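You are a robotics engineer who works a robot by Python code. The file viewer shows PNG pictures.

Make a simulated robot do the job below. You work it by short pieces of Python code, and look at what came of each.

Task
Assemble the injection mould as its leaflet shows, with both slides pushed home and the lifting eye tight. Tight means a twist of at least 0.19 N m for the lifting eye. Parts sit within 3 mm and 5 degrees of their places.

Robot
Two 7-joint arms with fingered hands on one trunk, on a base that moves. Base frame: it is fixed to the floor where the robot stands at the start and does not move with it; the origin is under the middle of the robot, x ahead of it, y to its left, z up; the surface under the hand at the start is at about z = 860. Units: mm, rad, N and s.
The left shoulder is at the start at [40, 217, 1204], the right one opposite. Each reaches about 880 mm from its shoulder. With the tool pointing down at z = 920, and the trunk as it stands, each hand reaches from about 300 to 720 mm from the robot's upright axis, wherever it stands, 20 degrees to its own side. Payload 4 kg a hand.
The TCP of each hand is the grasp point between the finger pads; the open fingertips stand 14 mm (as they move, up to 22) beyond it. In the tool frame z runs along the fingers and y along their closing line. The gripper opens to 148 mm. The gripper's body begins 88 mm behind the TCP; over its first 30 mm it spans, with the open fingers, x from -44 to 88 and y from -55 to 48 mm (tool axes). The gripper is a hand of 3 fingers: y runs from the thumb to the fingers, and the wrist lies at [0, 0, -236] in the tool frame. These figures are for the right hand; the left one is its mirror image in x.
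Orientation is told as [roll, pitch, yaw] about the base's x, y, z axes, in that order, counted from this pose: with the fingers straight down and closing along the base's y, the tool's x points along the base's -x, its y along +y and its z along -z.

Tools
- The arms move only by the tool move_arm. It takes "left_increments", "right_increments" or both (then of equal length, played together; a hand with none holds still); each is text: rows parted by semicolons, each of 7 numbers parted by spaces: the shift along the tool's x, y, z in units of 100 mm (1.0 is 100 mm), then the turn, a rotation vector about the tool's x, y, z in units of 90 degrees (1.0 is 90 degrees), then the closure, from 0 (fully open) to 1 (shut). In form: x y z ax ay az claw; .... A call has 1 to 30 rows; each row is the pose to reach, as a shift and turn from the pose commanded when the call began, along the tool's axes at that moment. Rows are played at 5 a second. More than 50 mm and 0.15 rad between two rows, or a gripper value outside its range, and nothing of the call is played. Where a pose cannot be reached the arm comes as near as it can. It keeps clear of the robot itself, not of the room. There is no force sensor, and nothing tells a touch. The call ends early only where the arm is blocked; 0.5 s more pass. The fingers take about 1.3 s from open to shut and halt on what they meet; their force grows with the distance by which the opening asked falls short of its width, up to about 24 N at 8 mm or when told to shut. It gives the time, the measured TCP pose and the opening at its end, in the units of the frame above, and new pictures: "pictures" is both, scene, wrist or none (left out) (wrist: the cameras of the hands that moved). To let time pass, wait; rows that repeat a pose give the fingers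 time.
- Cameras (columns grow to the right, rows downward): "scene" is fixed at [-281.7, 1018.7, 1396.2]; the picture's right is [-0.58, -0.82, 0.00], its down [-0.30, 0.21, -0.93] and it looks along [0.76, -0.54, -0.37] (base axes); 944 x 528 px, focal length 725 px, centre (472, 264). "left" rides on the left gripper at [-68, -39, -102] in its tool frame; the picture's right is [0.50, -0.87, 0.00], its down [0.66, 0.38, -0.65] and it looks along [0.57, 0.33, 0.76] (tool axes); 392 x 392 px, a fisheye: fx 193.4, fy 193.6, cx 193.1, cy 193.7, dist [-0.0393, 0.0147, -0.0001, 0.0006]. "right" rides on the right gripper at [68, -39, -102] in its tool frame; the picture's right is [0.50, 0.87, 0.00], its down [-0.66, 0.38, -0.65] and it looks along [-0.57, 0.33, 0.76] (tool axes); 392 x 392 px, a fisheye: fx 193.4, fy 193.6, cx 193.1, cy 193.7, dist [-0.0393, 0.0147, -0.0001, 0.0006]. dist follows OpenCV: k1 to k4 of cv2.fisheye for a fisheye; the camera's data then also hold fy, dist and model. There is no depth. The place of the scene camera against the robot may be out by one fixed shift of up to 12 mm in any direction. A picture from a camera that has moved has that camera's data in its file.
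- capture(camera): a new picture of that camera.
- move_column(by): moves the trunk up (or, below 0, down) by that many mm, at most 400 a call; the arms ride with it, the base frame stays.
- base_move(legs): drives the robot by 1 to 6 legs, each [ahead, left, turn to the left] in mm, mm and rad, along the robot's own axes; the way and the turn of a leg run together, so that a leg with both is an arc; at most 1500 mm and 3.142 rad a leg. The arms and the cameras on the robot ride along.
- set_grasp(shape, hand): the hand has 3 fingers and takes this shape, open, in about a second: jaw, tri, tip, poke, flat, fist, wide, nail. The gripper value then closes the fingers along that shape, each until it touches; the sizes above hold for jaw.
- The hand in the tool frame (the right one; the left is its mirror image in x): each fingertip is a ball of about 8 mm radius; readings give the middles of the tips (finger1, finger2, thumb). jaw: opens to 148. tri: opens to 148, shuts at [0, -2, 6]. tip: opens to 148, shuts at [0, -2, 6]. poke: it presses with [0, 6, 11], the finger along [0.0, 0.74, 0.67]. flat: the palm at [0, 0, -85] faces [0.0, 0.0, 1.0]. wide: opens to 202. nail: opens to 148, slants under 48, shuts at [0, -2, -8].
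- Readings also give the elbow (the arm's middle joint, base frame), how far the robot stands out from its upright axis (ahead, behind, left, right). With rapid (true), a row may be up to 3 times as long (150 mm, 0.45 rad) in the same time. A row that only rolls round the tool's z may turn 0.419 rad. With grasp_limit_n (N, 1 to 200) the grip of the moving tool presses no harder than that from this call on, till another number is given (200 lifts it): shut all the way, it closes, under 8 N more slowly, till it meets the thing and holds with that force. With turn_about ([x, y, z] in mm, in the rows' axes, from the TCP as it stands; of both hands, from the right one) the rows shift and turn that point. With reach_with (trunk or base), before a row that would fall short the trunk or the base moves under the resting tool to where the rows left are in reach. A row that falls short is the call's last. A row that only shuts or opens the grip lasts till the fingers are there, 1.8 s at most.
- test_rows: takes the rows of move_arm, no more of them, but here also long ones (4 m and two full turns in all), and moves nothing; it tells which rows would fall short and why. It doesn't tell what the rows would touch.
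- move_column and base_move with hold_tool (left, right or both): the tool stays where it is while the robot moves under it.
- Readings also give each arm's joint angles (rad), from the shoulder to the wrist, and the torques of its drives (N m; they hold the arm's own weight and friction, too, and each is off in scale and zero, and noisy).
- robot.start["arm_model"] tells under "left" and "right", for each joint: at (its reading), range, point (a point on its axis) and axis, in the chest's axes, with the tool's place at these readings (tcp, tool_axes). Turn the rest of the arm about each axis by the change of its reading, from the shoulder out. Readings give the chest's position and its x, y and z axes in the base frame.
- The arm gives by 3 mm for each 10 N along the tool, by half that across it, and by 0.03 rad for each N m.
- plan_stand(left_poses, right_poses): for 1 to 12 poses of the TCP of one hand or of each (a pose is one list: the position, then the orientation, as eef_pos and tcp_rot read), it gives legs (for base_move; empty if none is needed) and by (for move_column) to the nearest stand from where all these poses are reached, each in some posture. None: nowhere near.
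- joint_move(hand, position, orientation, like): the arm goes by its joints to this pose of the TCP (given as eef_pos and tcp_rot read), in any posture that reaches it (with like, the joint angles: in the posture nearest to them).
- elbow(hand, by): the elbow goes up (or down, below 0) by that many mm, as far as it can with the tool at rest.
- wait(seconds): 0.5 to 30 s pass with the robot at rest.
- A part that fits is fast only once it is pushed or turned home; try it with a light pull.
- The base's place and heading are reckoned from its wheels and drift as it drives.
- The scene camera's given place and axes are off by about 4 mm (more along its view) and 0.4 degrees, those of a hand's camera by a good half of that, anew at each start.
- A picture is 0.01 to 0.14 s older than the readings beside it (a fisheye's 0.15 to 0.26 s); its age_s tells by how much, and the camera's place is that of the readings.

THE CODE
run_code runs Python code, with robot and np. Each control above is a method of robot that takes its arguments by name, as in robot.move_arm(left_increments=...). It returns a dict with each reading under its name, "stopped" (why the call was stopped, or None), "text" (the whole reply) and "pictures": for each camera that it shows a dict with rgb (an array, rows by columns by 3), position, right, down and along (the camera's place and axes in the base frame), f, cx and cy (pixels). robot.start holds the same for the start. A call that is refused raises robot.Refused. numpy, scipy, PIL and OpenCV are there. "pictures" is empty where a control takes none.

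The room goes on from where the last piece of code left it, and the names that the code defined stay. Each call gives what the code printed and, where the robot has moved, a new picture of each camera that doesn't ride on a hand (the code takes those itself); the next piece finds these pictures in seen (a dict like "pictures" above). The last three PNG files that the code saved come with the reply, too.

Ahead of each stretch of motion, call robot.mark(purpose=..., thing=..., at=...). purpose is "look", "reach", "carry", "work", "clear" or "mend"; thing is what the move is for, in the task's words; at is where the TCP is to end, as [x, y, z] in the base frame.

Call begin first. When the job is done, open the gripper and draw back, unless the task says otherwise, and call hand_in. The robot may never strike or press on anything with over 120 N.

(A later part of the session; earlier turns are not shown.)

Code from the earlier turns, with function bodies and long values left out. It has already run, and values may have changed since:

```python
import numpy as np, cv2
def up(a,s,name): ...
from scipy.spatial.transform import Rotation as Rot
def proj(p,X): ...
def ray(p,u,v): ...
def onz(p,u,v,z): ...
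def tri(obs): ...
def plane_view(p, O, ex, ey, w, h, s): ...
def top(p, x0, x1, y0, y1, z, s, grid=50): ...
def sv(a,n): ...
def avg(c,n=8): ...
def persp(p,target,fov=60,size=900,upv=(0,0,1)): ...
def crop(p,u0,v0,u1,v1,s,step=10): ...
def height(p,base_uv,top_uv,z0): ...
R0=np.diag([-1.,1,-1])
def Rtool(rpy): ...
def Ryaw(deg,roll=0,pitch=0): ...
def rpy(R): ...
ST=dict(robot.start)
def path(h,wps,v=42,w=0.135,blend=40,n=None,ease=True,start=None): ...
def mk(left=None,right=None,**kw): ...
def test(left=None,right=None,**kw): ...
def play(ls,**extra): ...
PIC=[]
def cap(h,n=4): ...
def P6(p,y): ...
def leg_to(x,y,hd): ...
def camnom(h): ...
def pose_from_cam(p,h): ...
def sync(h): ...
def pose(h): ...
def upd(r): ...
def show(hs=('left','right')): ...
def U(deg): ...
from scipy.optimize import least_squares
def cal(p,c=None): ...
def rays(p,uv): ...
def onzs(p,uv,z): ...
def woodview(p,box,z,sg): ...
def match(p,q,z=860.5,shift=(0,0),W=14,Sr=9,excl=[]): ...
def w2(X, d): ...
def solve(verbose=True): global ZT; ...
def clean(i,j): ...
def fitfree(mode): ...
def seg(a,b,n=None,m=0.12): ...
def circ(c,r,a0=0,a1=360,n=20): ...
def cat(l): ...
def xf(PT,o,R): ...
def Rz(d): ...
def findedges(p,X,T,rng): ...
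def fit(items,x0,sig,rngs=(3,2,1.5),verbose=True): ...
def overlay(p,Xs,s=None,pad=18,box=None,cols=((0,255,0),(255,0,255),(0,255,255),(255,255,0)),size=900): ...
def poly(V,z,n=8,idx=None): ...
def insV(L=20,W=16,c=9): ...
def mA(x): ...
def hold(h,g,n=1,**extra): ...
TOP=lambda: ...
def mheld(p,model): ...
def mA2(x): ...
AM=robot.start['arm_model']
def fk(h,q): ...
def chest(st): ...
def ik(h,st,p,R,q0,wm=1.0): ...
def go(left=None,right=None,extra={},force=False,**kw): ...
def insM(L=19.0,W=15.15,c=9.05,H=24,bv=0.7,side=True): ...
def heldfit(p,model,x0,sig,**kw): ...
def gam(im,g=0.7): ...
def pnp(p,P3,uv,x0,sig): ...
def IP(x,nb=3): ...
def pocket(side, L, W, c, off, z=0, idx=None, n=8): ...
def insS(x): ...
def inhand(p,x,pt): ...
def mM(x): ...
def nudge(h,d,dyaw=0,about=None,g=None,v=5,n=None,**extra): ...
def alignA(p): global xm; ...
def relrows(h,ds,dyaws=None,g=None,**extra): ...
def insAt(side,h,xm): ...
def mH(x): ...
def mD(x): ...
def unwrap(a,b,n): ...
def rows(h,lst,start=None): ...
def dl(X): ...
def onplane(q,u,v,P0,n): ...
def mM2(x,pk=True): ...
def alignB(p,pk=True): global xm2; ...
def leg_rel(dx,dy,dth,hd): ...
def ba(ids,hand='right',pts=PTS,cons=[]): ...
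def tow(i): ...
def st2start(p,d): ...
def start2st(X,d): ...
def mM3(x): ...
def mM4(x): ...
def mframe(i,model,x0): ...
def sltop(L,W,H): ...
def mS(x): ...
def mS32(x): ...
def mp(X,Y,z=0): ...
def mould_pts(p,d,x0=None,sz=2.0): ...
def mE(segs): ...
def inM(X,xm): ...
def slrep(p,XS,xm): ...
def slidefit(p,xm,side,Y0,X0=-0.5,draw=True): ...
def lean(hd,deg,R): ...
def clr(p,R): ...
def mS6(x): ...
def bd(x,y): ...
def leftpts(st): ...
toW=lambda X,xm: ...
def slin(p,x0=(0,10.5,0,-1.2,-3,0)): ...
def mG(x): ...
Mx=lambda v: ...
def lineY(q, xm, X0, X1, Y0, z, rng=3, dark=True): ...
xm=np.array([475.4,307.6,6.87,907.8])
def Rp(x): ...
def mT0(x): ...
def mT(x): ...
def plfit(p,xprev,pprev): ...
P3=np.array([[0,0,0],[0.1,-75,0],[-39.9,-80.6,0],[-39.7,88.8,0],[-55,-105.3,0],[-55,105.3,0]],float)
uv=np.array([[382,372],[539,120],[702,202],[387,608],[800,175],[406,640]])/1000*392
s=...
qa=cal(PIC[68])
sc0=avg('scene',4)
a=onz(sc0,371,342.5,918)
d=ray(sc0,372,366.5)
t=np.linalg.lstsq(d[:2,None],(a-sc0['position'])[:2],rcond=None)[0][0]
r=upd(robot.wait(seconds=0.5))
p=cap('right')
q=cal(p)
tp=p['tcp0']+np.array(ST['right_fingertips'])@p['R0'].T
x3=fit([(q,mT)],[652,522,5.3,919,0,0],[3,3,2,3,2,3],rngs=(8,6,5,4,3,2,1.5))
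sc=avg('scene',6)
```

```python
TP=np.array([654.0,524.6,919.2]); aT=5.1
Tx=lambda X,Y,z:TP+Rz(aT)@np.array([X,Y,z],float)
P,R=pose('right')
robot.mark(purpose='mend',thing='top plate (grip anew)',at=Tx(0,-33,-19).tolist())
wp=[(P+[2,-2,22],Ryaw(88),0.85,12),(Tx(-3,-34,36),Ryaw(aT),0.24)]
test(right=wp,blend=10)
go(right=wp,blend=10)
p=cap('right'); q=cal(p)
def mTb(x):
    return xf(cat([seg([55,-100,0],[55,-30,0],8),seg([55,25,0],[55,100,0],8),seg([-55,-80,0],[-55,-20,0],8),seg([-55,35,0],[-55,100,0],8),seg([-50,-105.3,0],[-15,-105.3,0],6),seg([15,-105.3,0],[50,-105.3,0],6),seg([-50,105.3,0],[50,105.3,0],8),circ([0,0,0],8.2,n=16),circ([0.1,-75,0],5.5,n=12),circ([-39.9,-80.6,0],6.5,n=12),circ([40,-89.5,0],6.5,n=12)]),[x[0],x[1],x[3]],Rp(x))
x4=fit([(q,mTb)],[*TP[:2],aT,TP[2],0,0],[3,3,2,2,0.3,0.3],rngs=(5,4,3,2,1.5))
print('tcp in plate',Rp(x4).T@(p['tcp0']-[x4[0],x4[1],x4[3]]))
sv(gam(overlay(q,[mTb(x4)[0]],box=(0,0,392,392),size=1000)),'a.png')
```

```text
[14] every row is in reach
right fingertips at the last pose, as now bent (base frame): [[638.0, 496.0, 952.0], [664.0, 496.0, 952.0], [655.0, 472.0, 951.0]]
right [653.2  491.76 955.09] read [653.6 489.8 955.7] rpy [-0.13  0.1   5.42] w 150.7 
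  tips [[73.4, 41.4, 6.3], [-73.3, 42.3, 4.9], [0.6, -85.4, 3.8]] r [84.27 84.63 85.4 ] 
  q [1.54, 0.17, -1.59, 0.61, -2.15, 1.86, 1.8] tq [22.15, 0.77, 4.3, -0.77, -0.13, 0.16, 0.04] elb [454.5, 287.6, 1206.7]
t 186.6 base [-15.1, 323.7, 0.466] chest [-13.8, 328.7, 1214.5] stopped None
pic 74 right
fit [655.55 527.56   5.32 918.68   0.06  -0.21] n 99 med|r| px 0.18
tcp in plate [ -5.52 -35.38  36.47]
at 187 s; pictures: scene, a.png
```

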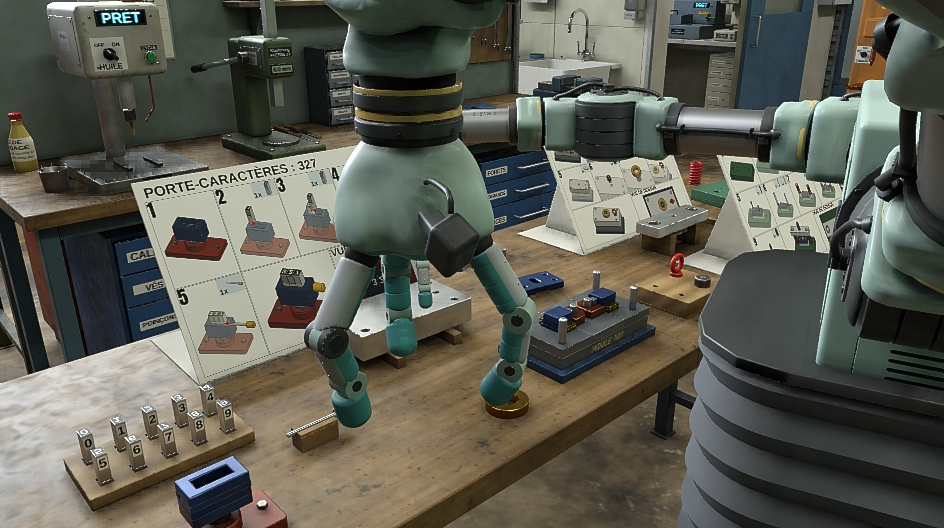

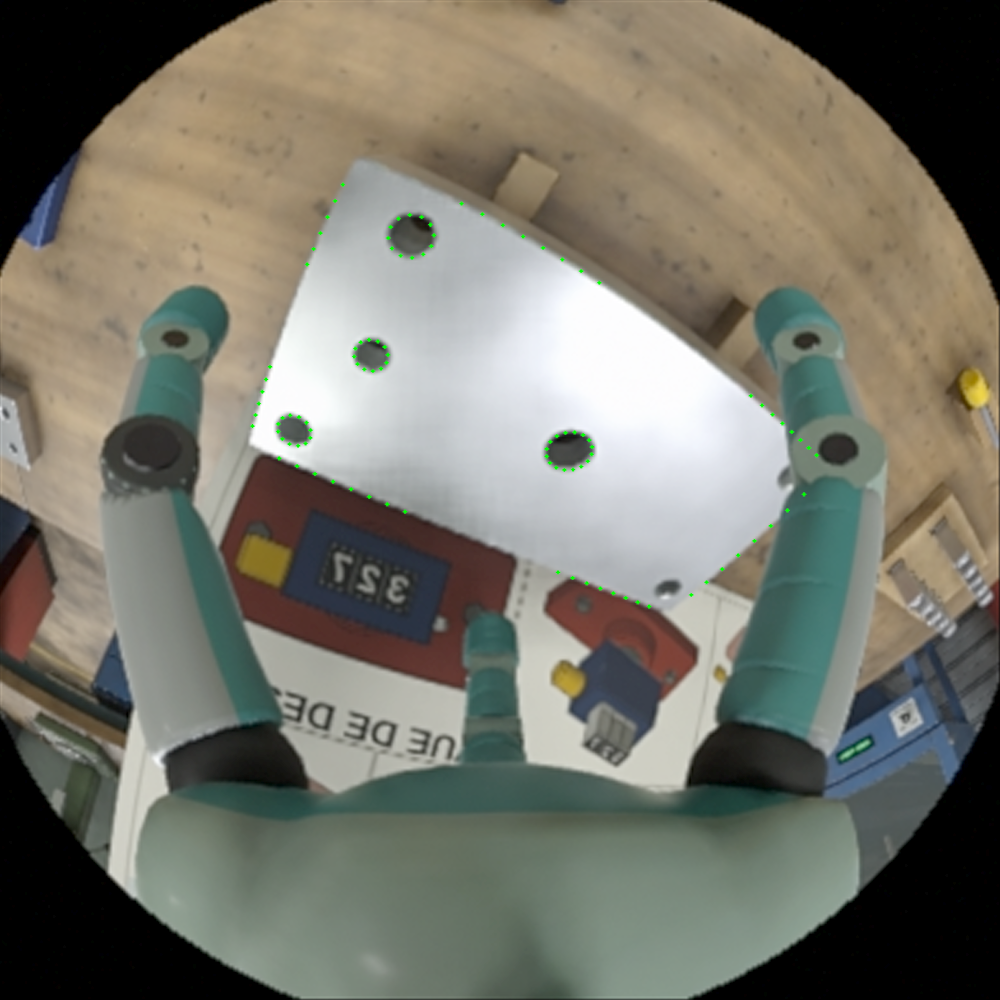

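```python
aT=x4[2]; Tv=lambda v:Rz(aT)@np.array(v,float)
relrows('right',[Tv([2,1.5,-6]),Tv([3.3,2.2,-16]),Tv([3.3,2.2,-28]),Tv([3.3,2.2,-40]),Tv([3.3,2.2,-49]),Tv([3.8,2.2,-54]),Tv([4.8,2.2,-55])],g=[0.24]*6+[0.26])
p=cap('right'); q=cal(p)
x5=fit([(q,mTb)],x4,[3,3,2,2,0.3,0.3],rngs=(5,4,3,2,1.5))
print('tcp in plate',Rp(x5).T@(p['tcp0']-[x5[0],x5[1],x5[3]]))
sv(gam(overlay(q,[mTb(x5)[0]],box=(0,0,392,392),size=1000)),'a.png')
```

```text
right [658.81 494.8  899.99] read [658.8 493.1 901.5] rpy [-0.36  0.05  5.19] w 148.6 
  tips [[72.1, 41.0, 5.2], [-71.6, 41.2, 5.5], [-0.2, -83.9, 4.7]] r [82.94 82.61 83.9 ] 
  q [1.46, 0.06, -1.58, 0.36, -2.14, 1.75, 1.7] tq [20.54, -1.57, 3.05, -0.53, 0.36, -0.17, -0.09] elb [436.1, 321.7, 1172.8]
t 188.7 base [-15.1, 323.6, 0.466] chest [-14.1, 328.0, 1215.0] stopped None
moved [  5.6    3.04 -55.1 ]
pic 75 right
fit [655.71 528.21   4.94 917.23  -0.3   -0.68] n 95 med|r| px 0.31
tcp in plate [  0.01 -33.45 -17.42]
at 189 s; pictures: scene, a.png
```

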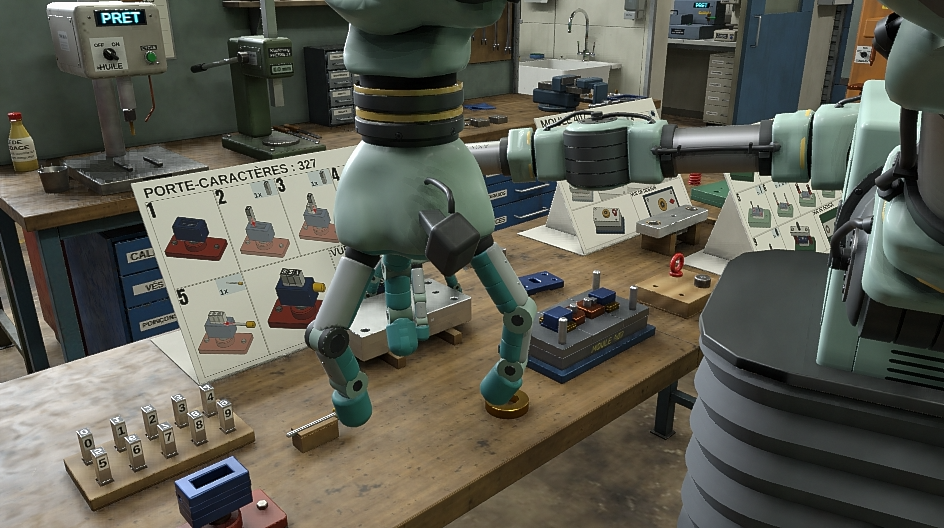

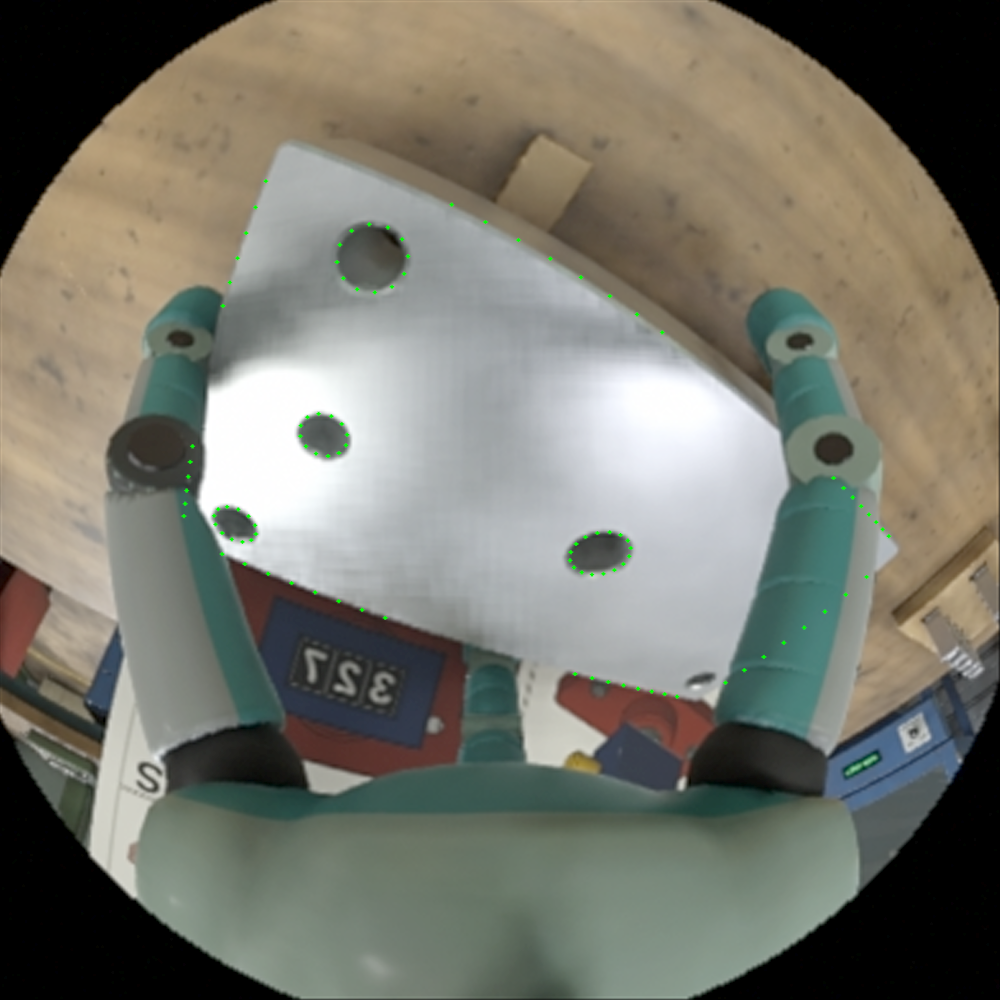

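```python
hold('right',1.0,8)
pprev=p; p=cap('right'); q=cal(p)
x6=fit([(q,mTb)],x5,[3,3,2,2,1,1],rngs=(6,5,4,3,2,1.5))
print('tcp in plate',Rp(x6).T@(p['tcp0']-[x6[0],x6[1],x6[3]]))
sv(gam(overlay(q,[mTb(x6)[0]],box=(0,0,392,392),size=1000)),'a.png')
```

```text
right [659.17 491.81 902.53] read [659.8 490.9 902.1] rpy [-0.16  0.06  5.32] w 128.7 
  tips [[60.3, 33.5, 5.8], [-58.7, 33.2, 6.9], [-0.1, -73.4, 7.2]] r [68.98 67.44 73.4 ] 
  q [1.46, 0.07, -1.58, 0.37, -2.14, 1.75, 1.71] tq [20.59, -4.28, 4.09, 1.0, 1.2, -0.23, -0.06] elb [438.7, 319.0, 1172.0]
t 191.4 base [-15.1, 323.6, 0.466] chest [-15.0, 327.3, 1214.8] stopped None
pic 76 right
fit [654.8  530.81   5.75 919.29   0.18  -1.17] n 95 med|r| px 0.46
tcp in plate [  0.1  -39.3  -16.64]
at 191 s; pictures: scene, a.png
```

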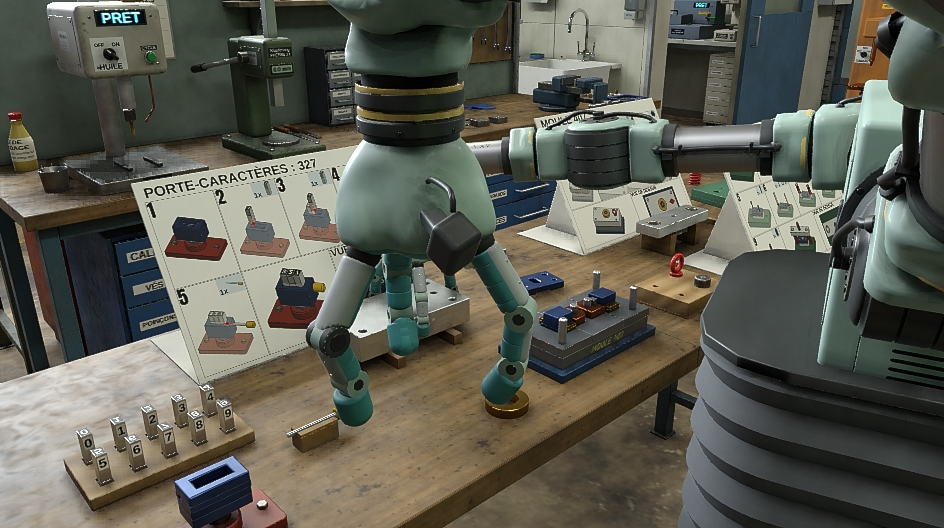

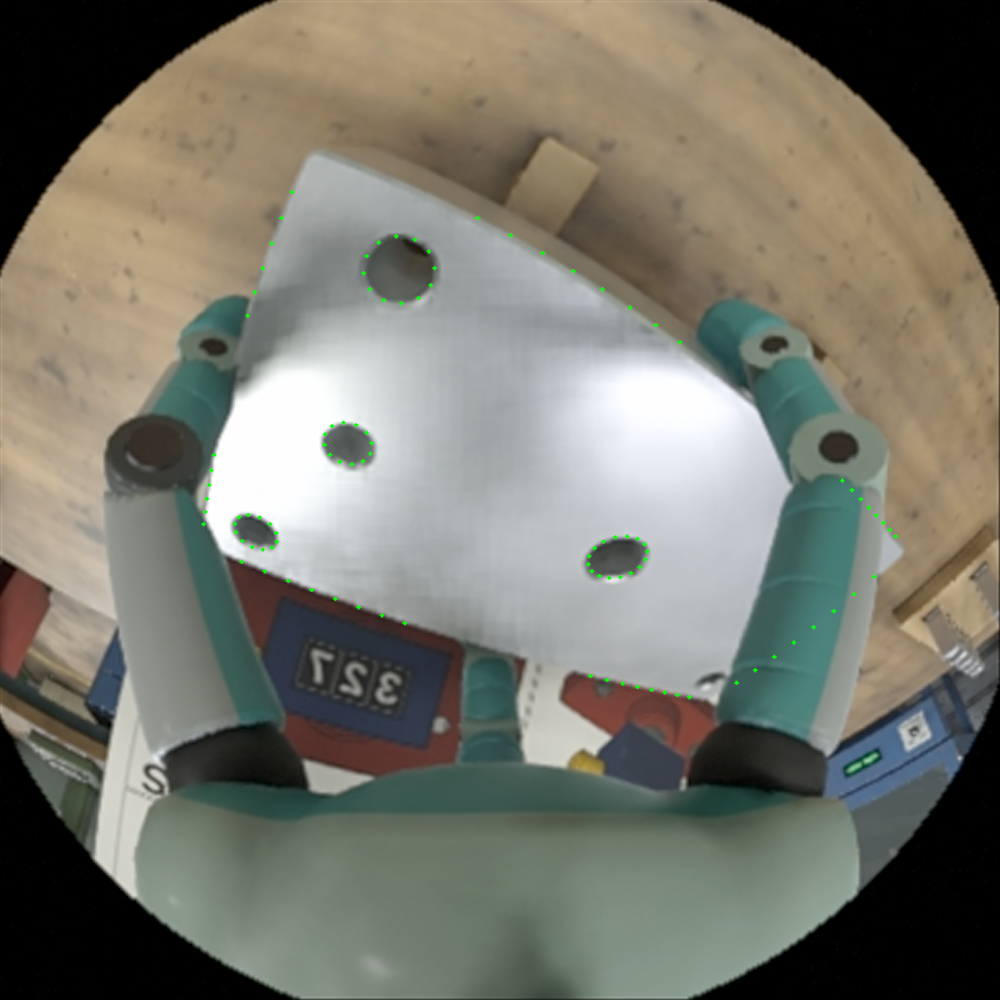

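```python
robot.mark(purpose='carry',thing='top plate',at=toW([0,-39,23],xm).tolist())
relrows('right',[Tv([-0.5,1,2.5]),Tv([-1,1.5,5]),Tv([-1.5,2,8]),Tv([-2,2,10.5]),Tv([-2,2,12])],g=1.0)
pprev=p; p=cap('right'); q=cal(p)
def plfit(p,xprev,pprev,m=None):
    m=m or mTb
    q=cal(p); dR=p['R0']@pprev['R0'].T
    c=p['tcp0']+dR@(np.array([xprev[0],xprev[1],xprev[3]])-pprev['tcp0']); Rr=dR@Rp(xprev)
    yaw=np.degrees(np.arctan2(Rr[1,0],Rr[0,0])); rv=np.degrees(Rot.from_matrix(Rz(-yaw)@Rr).as_rotvec())
    x=fit([(q,m)],[c[0],c[1],yaw,c[2],rv[0],rv[1]],[3,3,2,4,3,3],rngs=(8,6,4,3,2,1.5))
    Rh=p['R0']@R0
    print('tcp in plate',Rp(x).T@(p['tcp0']-[x[0],x[1],x[3]]),'plate rot in hand',np.degrees(Rot.from_matrix(Rh.T@Rp(x)).as_rotvec()),'hand rpy',np.degrees(rpy(p['R0'])))
    return x
x7=plfit(p,x6,pprev)
sv(gam(overlay(q,[mTb(x7)[0]],box=(0,0,392,392),size=1000)),'a.png')
sc=avg('scene',6); sv(gam(crop(sc,320,250,500,380,5,10)),'b.png')
```

```text
right [655.65 494.25 905.34] read [656.4 494.6 907. ] rpy [-1.16  0.25  5.38] w 128.4 
  tips [[58.5, 35.3, 7.0], [-60.0, 34.9, 6.5], [0.1, -70.4, 7.4]] r [68.33 69.41 70.4 ] 
  q [1.47, 0.1, -1.6, 0.47, -2.15, 1.78, 1.77] tq [33.38, -0.29, 5.75, -1.08, 0.2, 0.15, -0.09] elb [446.2, 308.4, 1177.0]
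t 193.0 base [-15.1, 323.7, 0.466] chest [-10.2, 329.9, 1214.9] stopped None
moved [-3.52  2.44  2.81]
pic 77 right
fit [651.7  536.68   5.44 918.97  -1.56  -1.49] n 95 med|r| px 0.39
tcp in plate [ -0.46 -42.22 -14.78] plate rot in hand [-0.4  -1.74  0.04] hand rpy [-1.16  0.25  5.38]
at 193 s; pictures: scene, a.png, b.png
```

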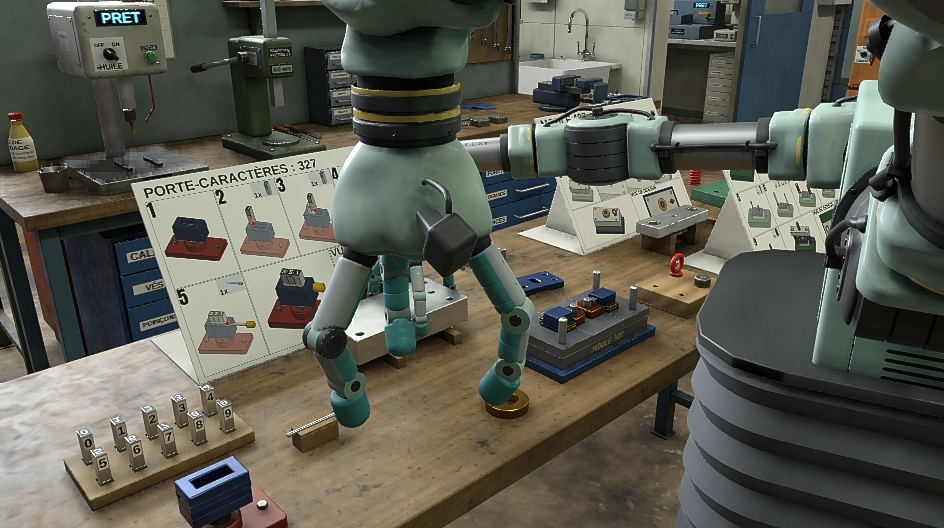

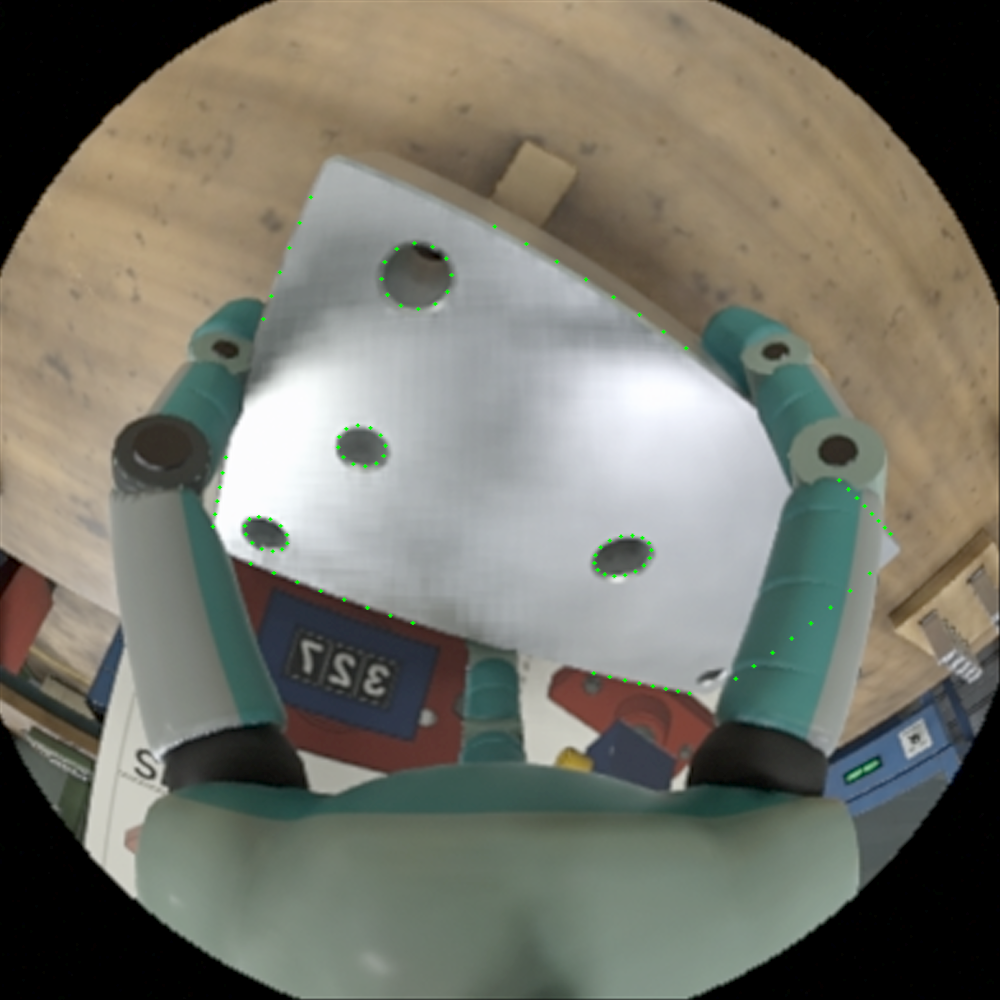

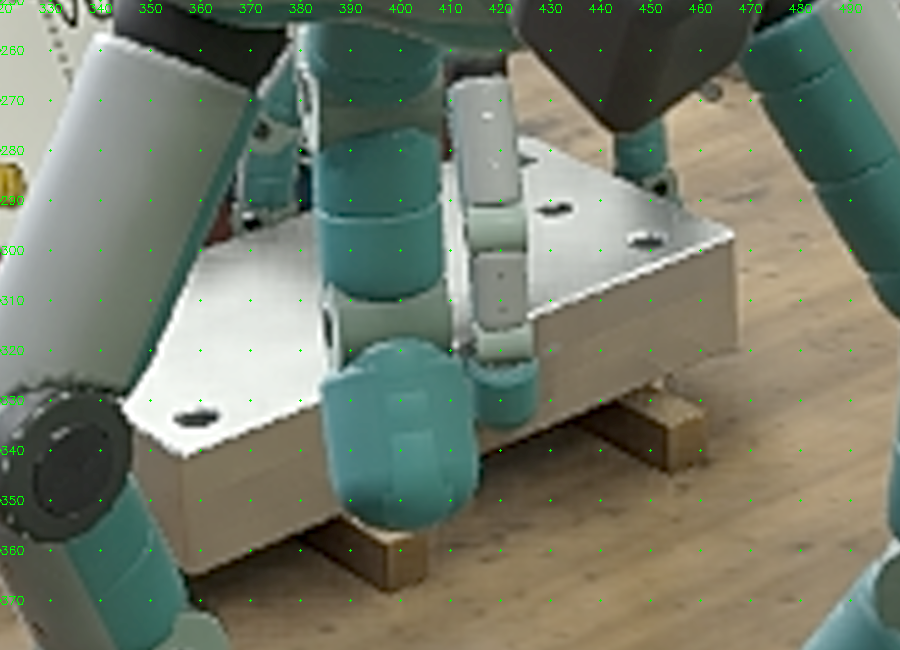

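```python
relrows('right',[Tv([0,0,3]),Tv([0,0,6]),Tv([0,0,8])],g=1.0)
pprev=p; p=cap('right'); x8=plfit(p,x7,pprev)
r=upd(robot.wait(seconds=1.5)); show(['right'])
pprev=p; p=cap('right'); x9=plfit(p,x8,pprev); q=cal(p)
sv(gam(overlay(q,[mTb(x9)[0]],box=(0,0,392,392),size=1000)),'a.png')
sc=avg('scene',6); sv(gam(crop(sc,320,250,500,380,5,10)),'b.png')
```

```text
right [655.5  494.55 916.2 ] read [657.5 493.4 915.9] rpy [-0.53  0.12  5.34] w 125.1 
  tips [[59.7, 30.3, 6.9], [-60.2, 30.0, 6.9], [-0.4, -66.2, 10.2]] r [66.95 67.26 66.2 ] 
  q [1.48, 0.11, -1.59, 0.49, -2.15, 1.79, 1.77] tq [29.92, -0.64, 5.92, -0.14, 0.35, -0.02, 0.0] elb [445.6, 304.4, 1181.2]
t 194.1 base [-15.1, 323.6, 0.466] chest [-11.4, 328.7, 1214.6] stopped None
moved [-0.15  0.3  10.86]
pic 78 right
fit [650.82 540.73   5.51 923.32  -4.36  -0.99] n 93 med|r| px 0.31
tcp in plate [  0.07 -45.74 -10.63] plate rot in hand [-3.83 -1.12  0.16] hand rpy [-0.53  0.12  5.34]
right [655.24 494.7  916.2 ] read [657.2 493.5 915.9] rpy [-0.57  0.1   5.36] w 125.0 
  tips [[59.2, 30.6, 7.0], [-59.8, 31.3, 7.7], [-0.4, -66.2, 10.2]] r [66.64 67.5  66.2 ] 
  q [1.48, 0.11, -1.59, 0.49, -2.15, 1.79, 1.77] tq [29.4, -1.24, 5.65, -0.8, 0.33, 0.0, -0.02] elb [445.6, 304.4, 1181.2]
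t 195.6 base [-15.1, 323.7, 0.466] chest [-11.7, 328.8, 1214.6] stopped None
pic 79 right
fit [650.43 541.94   5.58 923.32  -4.54  -0.95] n 93 med|r| px 0.27
tcp in plate [  0.04 -46.76 -10.86] plate rot in hand [-3.97 -1.05  0.21] hand rpy [-0.57  0.1   5.36]
at 196 s; pictures: scene, a.png, b.png
```

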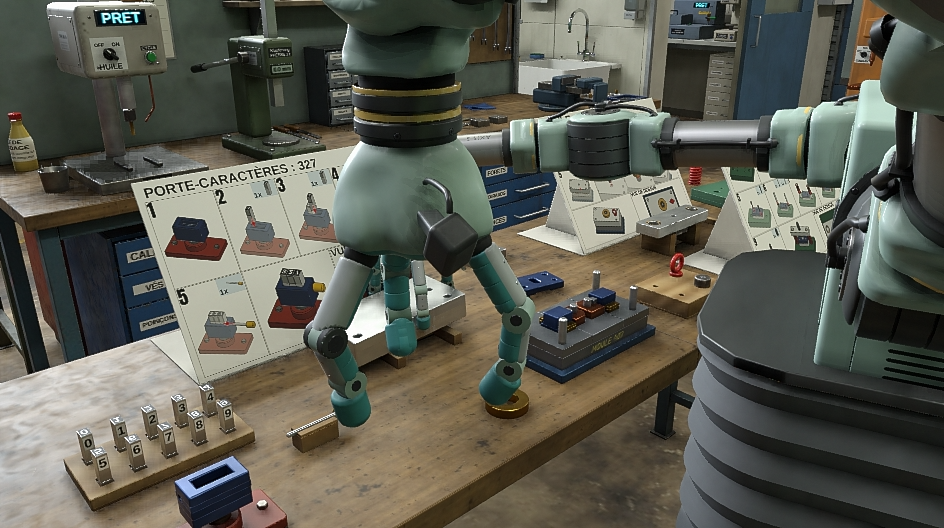

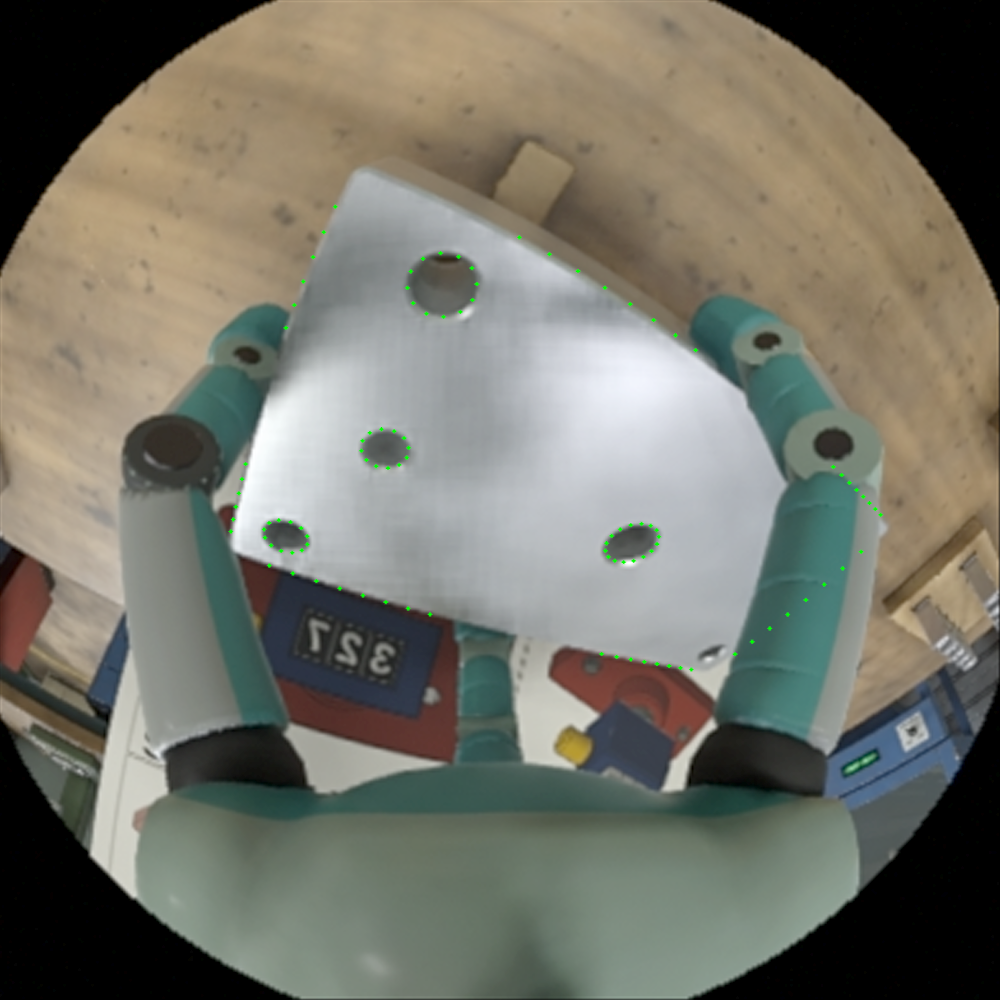

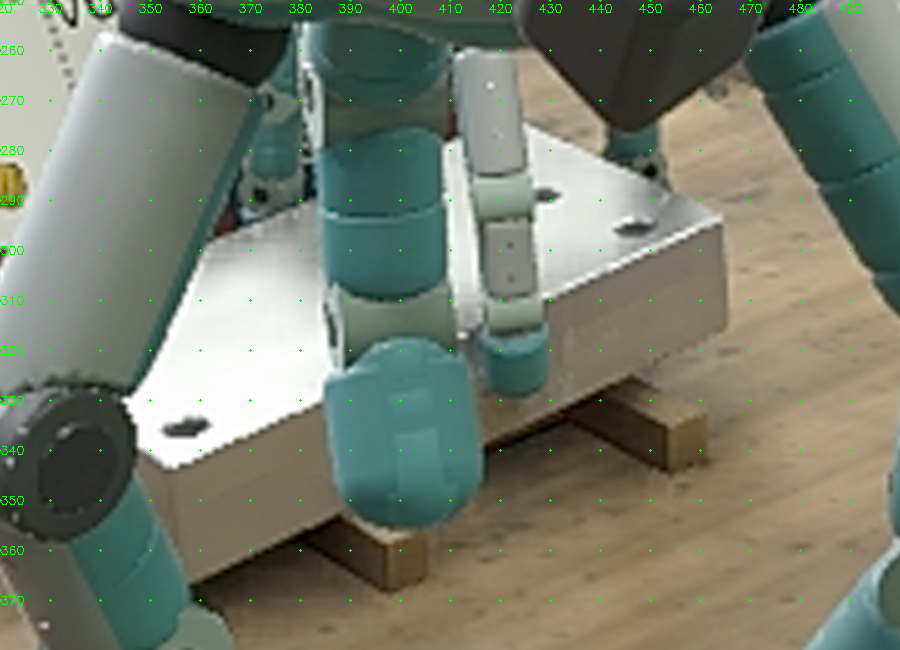

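```python
def fingerplane(p,u,v,hd,off):
    q=cal(p); Rh=p['R0']; o=Rh.T@(q['position']-p['tcp0']); d=Rh.T@ray(q,u,v)
    e=np.array([np.cos(np.radians(hd)),np.sin(np.radians(hd)),0]); n=np.array([-e[1],e[0],0]); n*=np.sign(n@o)
    t=(off-o@n)/(d@n); X=o+t*d; return (X@e).round(1),X[2].round(1)
k=0.392
for i,pts in((79,[(765*k,341*k),(833*k,443*k)]),(75,[(799*k,341*k),(833*k,449*k)]),(58,[(650/2.4,352/2.4),(741/2.4,423/2.4)])):
    t=PIC[i]['tips'][0]; hd=np.degrees(np.arctan2(t[1],t[0]))
    print(i,'ball',np.hypot(*t[:2]).round(1),t[2],[fingerplane(PIC[i],u,v,hd,10) for u,v in pts])
print(np.array(AM['left']['range']).round(2).tolist())
print(np.array(AM['left']['axis']).round(2).tolist(),AM['left']['at']); print(np.array(AM['right']['axis']).round(2).tolist(),AM['right']['at'])
print(robot.start['left_joint angles'],robot.start['right_joint angles'])
```

```text
79 ball 66.6 7.0 [(np.float64(71.0), np.float64(-20.7)), (np.float64(67.1), np.float64(-52.7))]
75 ball 82.9 5.2 [(np.float64(78.1), np.float64(-21.4)), (np.float64(67.2), np.float64(-51.4))]
58 ball 40.1 6.4 [(np.float64(53.8), np.float64(-14.7)), (np.float64(60.9), np.float64(-45.9))]
[[-1.15, 2.97], [-0.4, 2.57], [-2.57, 2.57], [0.03, 2.51], [-2.86, 2.86], [-2.86, 2.86], [-3.0, 3.0]]
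[[0.0, -1.0, -0.0], [0.99, 0.0, -0.16], [-0.1, -0.8, -0.6], [0.19, 0.58, -0.8], [-0.81, 0.55, 0.2], [0.09, 0.86, 0.5], [-0.01, -0.0, 1.0]] [-0.16511, 2.21971, 0.3166, 2.06804, -1.44182, 1.62403, -1.46398]
[[0.0, -1.0, -0.0], [0.48, 0.0, -0.88], [0.88, -0.05, 0.48], [-0.48, -0.02, 0.88], [0.2, 0.97, 0.13], [-0.52, 0.69, -0.5], [0.01, 0.0, -1.0]] [2.06787, 0.04573, -1.55491, 1.37514, -1.80362, 2.09527, 2.2232]
[-0.166, 2.22, 0.316, 2.068, -1.442, 1.625, -1.464] [2.068, 0.045, -1.555, 1.375, -1.803, 2.094, 2.224]
at 196 s; pictures: none, as the robot has not moved
```

```python
def Wp(X,Y,z): return toW([X,Y,z],xm)
am=xm[2]
PR={'pick':(Wp(202,140,-7),am),'up':(Wp(190,130,70),am),'hov':(Wp(0,-72,70),am),'place':(Wp(0,-72,20),am),'bush':(Wp(-34,-284,0),am+60),'eye':(Wp(19,-291,15),am+60),'ring':(Wp(-50,210,-30),am+90),'eyein':(Wp(0,-75,75),am+60)}
PLf={'pick':(Wp(202,284,-7),am+180),'up':(Wp(190,274,70),am+180),'hov':(Wp(0,72,70),am+180),'place':(Wp(0,72,20),am+180)}
# find left seeds
st=(*Wp(-400,110,0)[:2],am,1215)
rng=np.random.default_rng(0); sols=[]
for i in range(40):
    rg=np.array(AM['left']['range']); s0=rg[:,0]+rng.random(7)*(rg[:,1]-rg[:,0])
    qq,e,mg,j,pts=ik('left',st,PLf['place'][0],Ryaw(PLf['place'][1]),s0)
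    if e<1 and not any(np.abs(qq-s).max()<0.5 for s in sols): sols.append(qq); print(qq.round(2),round(mg,2),j,'elbow',inM(pts[3],xm).round())
```

```text
[ 1.3   0.14 -1.42  1.85 -2.56  2.17  2.48] 0.3 5 elbow [ -4. 349. 215.]
[ 1.38  0.15 -1.53  1.85  2.06 -2.    0.78] 0.55 2 elbow [  2. 351. 243.]
[ 1.12  0.1  -1.22  1.85  2.23 -2.56  1.06] 0.3 6 elbow [-22. 334. 161.]
[ 2.06 -0.12 -2.36  1.85 -1.34  0.81  2.91] 0.09 7 elbow [-31. 260. 461.]
at 196 s; pictures: none, as the robot has not moved
```

```python
sA=np.array([1.4,0.2,-1.5,1.6,-2.3,1.9,2.2]); sR=np.array([1.4,0.5,-1.6,1.6,-2.3,1.8,2.0])
res=[]
for X in(-395,-420):
  for Y in(60,100,140):
    for hd in(0,8,16):
        b=Wp(X,Y,0); st=(b[0],b[1],am+hd,1215); out=[]; mm=9
        for h,PS,s0 in(('right',PR,sR),('left',PLf,sA)):
            for k,(P,yw) in PS.items():
                qq,e,mg,j,pts=ik(h,st,P,Ryaw(yw),s0)
                if e>2: mg=-e/100
                mm=min(mm,mg); out.append('%s%s %.2f/%d'%(h[0],k,mg,j))
        res.append((mm,X,Y,hd,' '.join(out)))
for r_ in sorted(res,reverse=True)[:12]: print(round(r_[0],2),*r_[1:])
```

```text
0.35 -420 140 0 rpick 0.35/2 rup 0.45/2 rhov 0.40/4 rplace 0.42/4 rbush 0.52/4 reye 0.72/4 rring 0.44/2 reyein 0.40/4 lpick 0.62/5 lup 0.65/5 lhov 0.47/2 lplace 0.45/5
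0.31 -395 100 0 rpick 0.31/2 rup 0.40/2 rhov 0.32/4 rplace 0.33/4 rbush 0.36/4 reye 0.55/4 rring 0.32/2 reyein 0.32/4 lpick 0.61/5 lup 0.64/5 lhov 0.43/7 lplace 0.41/7
0.31 -395 140 0 rpick 0.44/2 rup 0.51/2 rhov 0.31/4 rplace 0.32/4 rbush 0.44/4 reye 0.63/4 rring 0.43/2 reyein 0.31/4 lpick 0.60/5 lup 0.64/5 lhov 0.42/7 lplace 0.41/7
0.3 -420 100 8 rpick 0.49/2 rup 0.57/2 rhov 0.30/4 rplace 0.31/4 rbush 0.36/4 reye 0.55/4 rring 0.48/2 reyein 0.30/4 lpick 0.55/2 lup 0.60/2 lhov 0.42/2 lplace 0.42/2
0.29 -420 60 8 rpick 0.36/2 rup 0.45/2 rhov 0.32/4 rplace 0.34/4 rbush 0.29/4 reye 0.48/4 rring 0.37/2 reyein 0.32/4 lpick 0.62/2 lup 0.67/5 lhov 0.53/2 lplace 0.48/5
0.29 -420 140 8 rpick 0.61/2 rup 0.65/5 rhov 0.29/4 rplace 0.30/4 rbush 0.44/4 reye 0.63/4 rring 0.58/4 reyein 0.29/4 lpick 0.47/2 lup 0.52/2 lhov 0.31/2 lplace 0.31/2
0.21 -395 60 8 rpick 0.43/2 rup 0.50/2 rhov 0.23/4 rplace 0.25/4 rbush 0.21/4 reye 0.39/4 rring 0.36/2 reyein 0.23/4 lpick 0.63/5 lup 0.66/5 lhov 0.54/7 lplace 0.46/5
0.21 -420 60 16 rpick 0.60/5 rup 0.63/5 rhov 0.21/4 rplace 0.22/4 rbush 0.22/4 reye 0.40/4 rring 0.52/2 reyein 0.21/4 lpick 0.24/4 lup 0.40/2 lhov 0.37/2 lplace 0.37/2
0.2 -395 100 8 rpick 0.56/2 rup 0.62/2 rhov 0.20/4 rplace 0.22/4 rbush 0.28/4 reye 0.46/4 rring 0.46/2 reyein 0.20/4 lpick 0.62/5 lup 0.66/5 lhov 0.43/2 lplace 0.43/2
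0.2 -395 140 8 rpick 0.59/5 rup 0.63/5 rhov 0.20/4 rplace 0.21/4 rbush 0.36/4 reye 0.54/4 rring 0.51/4 reyein 0.20/4 lpick 0.56/2 lup 0.59/2 lhov 0.32/2 lplace 0.32/2
0.19 -420 100 0 rpick 0.19/2 rup 0.32/2 rhov 0.42/4 rplace 0.43/4 rbush 0.45/4 reye 0.65/4 rring 0.33/2 reyein 0.41/4 lpick 0.63/5 lup 0.65/5 lhov 0.50/7 lplace 0.46/5
0.17 -420 100 16 rpick 0.60/5 rup 0.63/5 rhov 0.19/4 rplace 0.20/4 rbush 0.29/4 reye 0.47/4 rring 0.58/5 reyein 0.19/4 lpick 0.17/2 lup 0.33/2 lhov 0.27/2 lplace 0.27/2
at 196 s; pictures: none, as the robot has not moved
```

```python
robot.mark(purpose='mend',thing='top plate (set back to take it with both hands)',at=Tx(0,-58,45).tolist())
relrows('right',[Tv([0,0,-4]),Tv([0,0,-8]),Tv([0,0,-11]),Tv([0,0,-12])],g=1.0)
hold('right',0.22,1)
P,R=pose('right')
go(right=[(P+Tv([-1,-4,35]),Ryaw(5.5),0.22,18),(P+Tv([-2,-25,65]),Ryaw(5.5),0.22,25)],blend=10)
p=cap('right'); q=cal(p)
x10=fit([(q,mTb)],[651,541,5.6,919,0,0],[3,3,2,2,0.5,0.5],rngs=(6,5,4,3,2,1.5))
sv(gam(overlay(q,[mTb(x10)[0]],box=(0,0,392,392),size=900)),'a.png')
```

```text
right [657.2  494.2  909.71] read [657.8 493.3 909.6] rpy [0.28 0.07 5.16] w 125.3 
  tips [[59.2, 30.6, 7.0], [-59.8, 31.3, 7.7], [-0.4, -66.2, 10.2]] r [66.64 67.5  66.2 ] 
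  q [1.47, 0.11, -1.58, 0.48, -2.14, 1.76, 1.77] tq [23.18, -1.81, 4.73, 0.35, 0.59, 0.12, 0.05] elb [446.3, 303.2, 1175.4]
t 196.9 base [-15.0, 323.6, 0.466] chest [-12.9, 327.8, 1214.8] stopped None
moved [ 1.97 -0.5  -6.49]
right [656.04 493.98 908.23] read [655.1 492.3 909.4] rpy [0.01 0.07 5.3 ] w 155.1 
  tips [[75.5, 43.4, 2.9], [-75.9, 43.5, 2.6], [0.7, -85.9, 2.9]] r [87.09 87.48 85.9 ] 
  q [1.47, 0.11, -1.58, 0.48, -2.14, 1.76, 1.77] tq [21.4, 0.47, 3.43, -0.8, -0.09, 0.09, -0.02] elb [442.5, 303.0, 1177.4]
t 198.5 base [-15.1, 323.7, 0.466] chest [-13.7, 328.8, 1214.6] stopped None
right [655.02 470.59 972.57] read [656.1 469.1 972.4] rpy [0.1  0.   5.33] w 155.2 
  tips [[75.5, 43.4, 2.9], [-75.9, 43.5, 2.6], [0.7, -85.9, 2.9]] r [87.09 87.48 85.9 ] 
  q [1.58, 0.26, -1.61, 0.74, -2.14, 1.88, 1.83] tq [21.81, 0.91, 4.54, -1.06, -0.06, 0.17, -0.03] elb [466.0, 255.0, 1215.3]
t 200.1 base [-15.1, 323.7, 0.466] chest [-13.6, 328.7, 1214.6] stopped None
pic 80 right
fit [652.34 541.77   5.41 918.32   0.37  -0.12] n 96 med|r| px 0.27
at 200 s; pictures: scene, a.png
```

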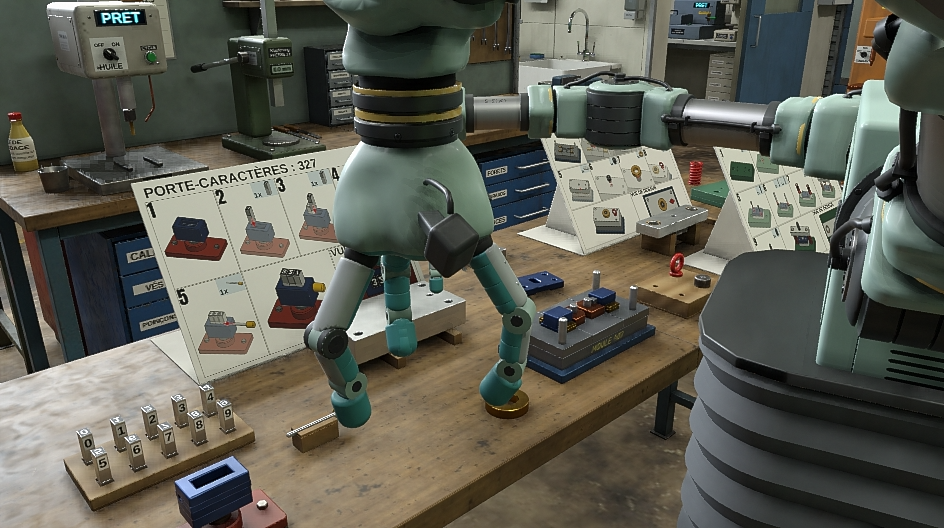

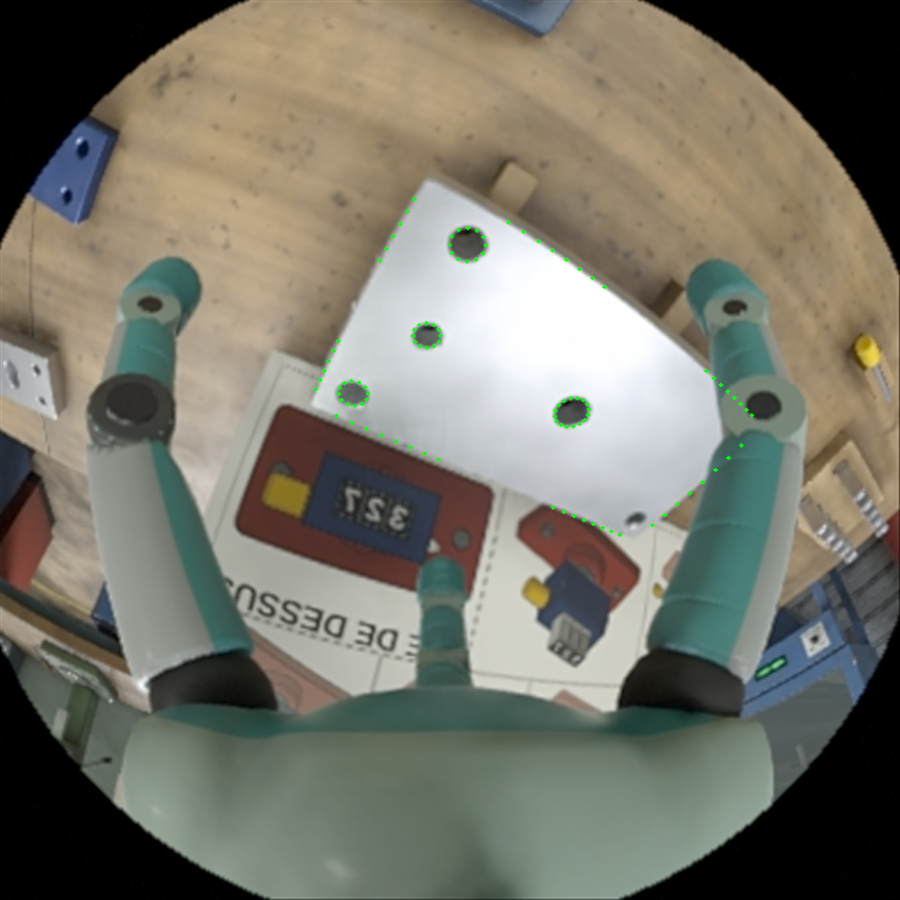

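```python
b=Wp(-415,130,0); leg=leg_to(b[0],b[1],am+2); print(b,leg)
robot.mark(purpose='reach',thing='top plate (with both hands)',at=[659,470,900])
r=upd(robot.base_move(legs=[leg],hold_tool='right')); show()
p=cap('right'); q=cal(p)
x10=fit([(q,mTb)],x10,[5,5,2,2,0.5,0.5],rngs=(8,6,5,4,3,2,1.5))
sv(gam(overlay(q,[mTb(x10)[0]],box=(0,0,392,392),size=800)),'a.png')
bx,by,bh=ST['robot x, y, heading']; st=(bx,by,np.degrees(bh),ST['chest position'][2])
TP=np.array([x10[0],x10[1],918.7]); aT=x10[2]
gl=Tx(-15,95,110)
qg,e,mg,j,pts=ik('left',st,gl,Ryaw(aT+180),sA); print(qg.round(2),e,mg,j)
ql=np.array(ST['left_joint angles']); o,C=chest(st)
for s in np.linspace(0,1,11):
    a,B,pts=fk('left',ql+(qg-ql)*s); print((o+C@a).round(),'z-axis',(C@B)[:,2].round(2),'elbow',(o+C@pts[3]).round())
```

```text
[ 47.83 387.03 907.8 ] [79.58521871092101, 41.24396898022739, -0.31118929534810297]
left [ 301.62  839.36 1161.95] read [ 302.8  839.7 1161.4] rpy [ -0.05  -0.1  173.36] w 80.4 
  tips [[-42.3, 24.1, 5.8], [42.1, 24.5, 6.3], [0.0, -48.0, 6.0]] r [48.68 48.71 48.  ] 
  q [-0.0, 2.19, 0.16, 2.09, -1.47, 1.68, 1.29] tq [5.0, 11.54, 5.23, -3.26, -0.08, 0.01, 0.03] elb [29.3, 906.7, 1429.8]
right [654.48 476.62 972.11] read [655.5 475.4 973.6] rpy [-0.17 -0.19  6.12] w 155.2 
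  tips [[75.5, 43.4, 2.9], [-75.9, 43.5, 2.6], [0.7, -85.9, 2.9]] r [87.09 87.48 85.9 ] 
  q [1.56, 0.06, -1.57, 0.92, -2.2, 1.9, 1.88] tq [21.06, -0.18, 5.39, -1.09, 0.0, 0.16, -0.05] elb [481.3, 249.6, 1209.4]
t 203.4 base [46.4, 388.9, 0.165] chest [47.6, 393.2, 1215.4] stopped None
pic 81 right
fit [651.23 546.32   6.18 918.15   0.39  -0.21] n 93 med|r| px 0.26
[ 1.65  0.38 -1.56  1.14 -2.18  2.    1.61] 0.00010295984160737449 0.6836192558578014 5
[ 303.  834. 1167.] z-axis [ 0.    0.01 -1.  ] elbow [  33.  904. 1432.]
[ 304.  877. 1147.] z-axis [ 0.1  -0.11 -0.99] elbow [   3.  935. 1374.]
[ 312.  904. 1110.] z-axis [ 0.17 -0.23 -0.96] elbow [  -6.  958. 1309.]
[ 333.  909. 1065.] z-axis [ 0.2  -0.34 -0.92] elbow [  10.  971. 1245.]
[ 368.  893. 1022.] z-axis [ 0.19 -0.44 -0.88] elbow [  47.  974. 1190.]
[413. 859. 987.] z-axis [ 0.15 -0.5  -0.85] elbow [ 101.  966. 1151.]
[462. 813. 966.] z-axis [ 0.08 -0.52 -0.85] elbow [ 165.  947. 1132.]
[509. 761. 959.] z-axis [ 0.01 -0.49 -0.87] elbow [ 232.  917. 1134.]
[552. 711. 968.] z-axis [-0.04 -0.39 -0.92] elbow [ 295.  877. 1156.]
[591. 670. 990.] z-axis [-0.05 -0.22 -0.97] elbow [ 346.  828. 1195.]
[ 626.  639. 1029.] z-axis [-0.  0. -1.] elbow [ 380.  771. 1245.]
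at 203 s; pictures: scene, a.png
```

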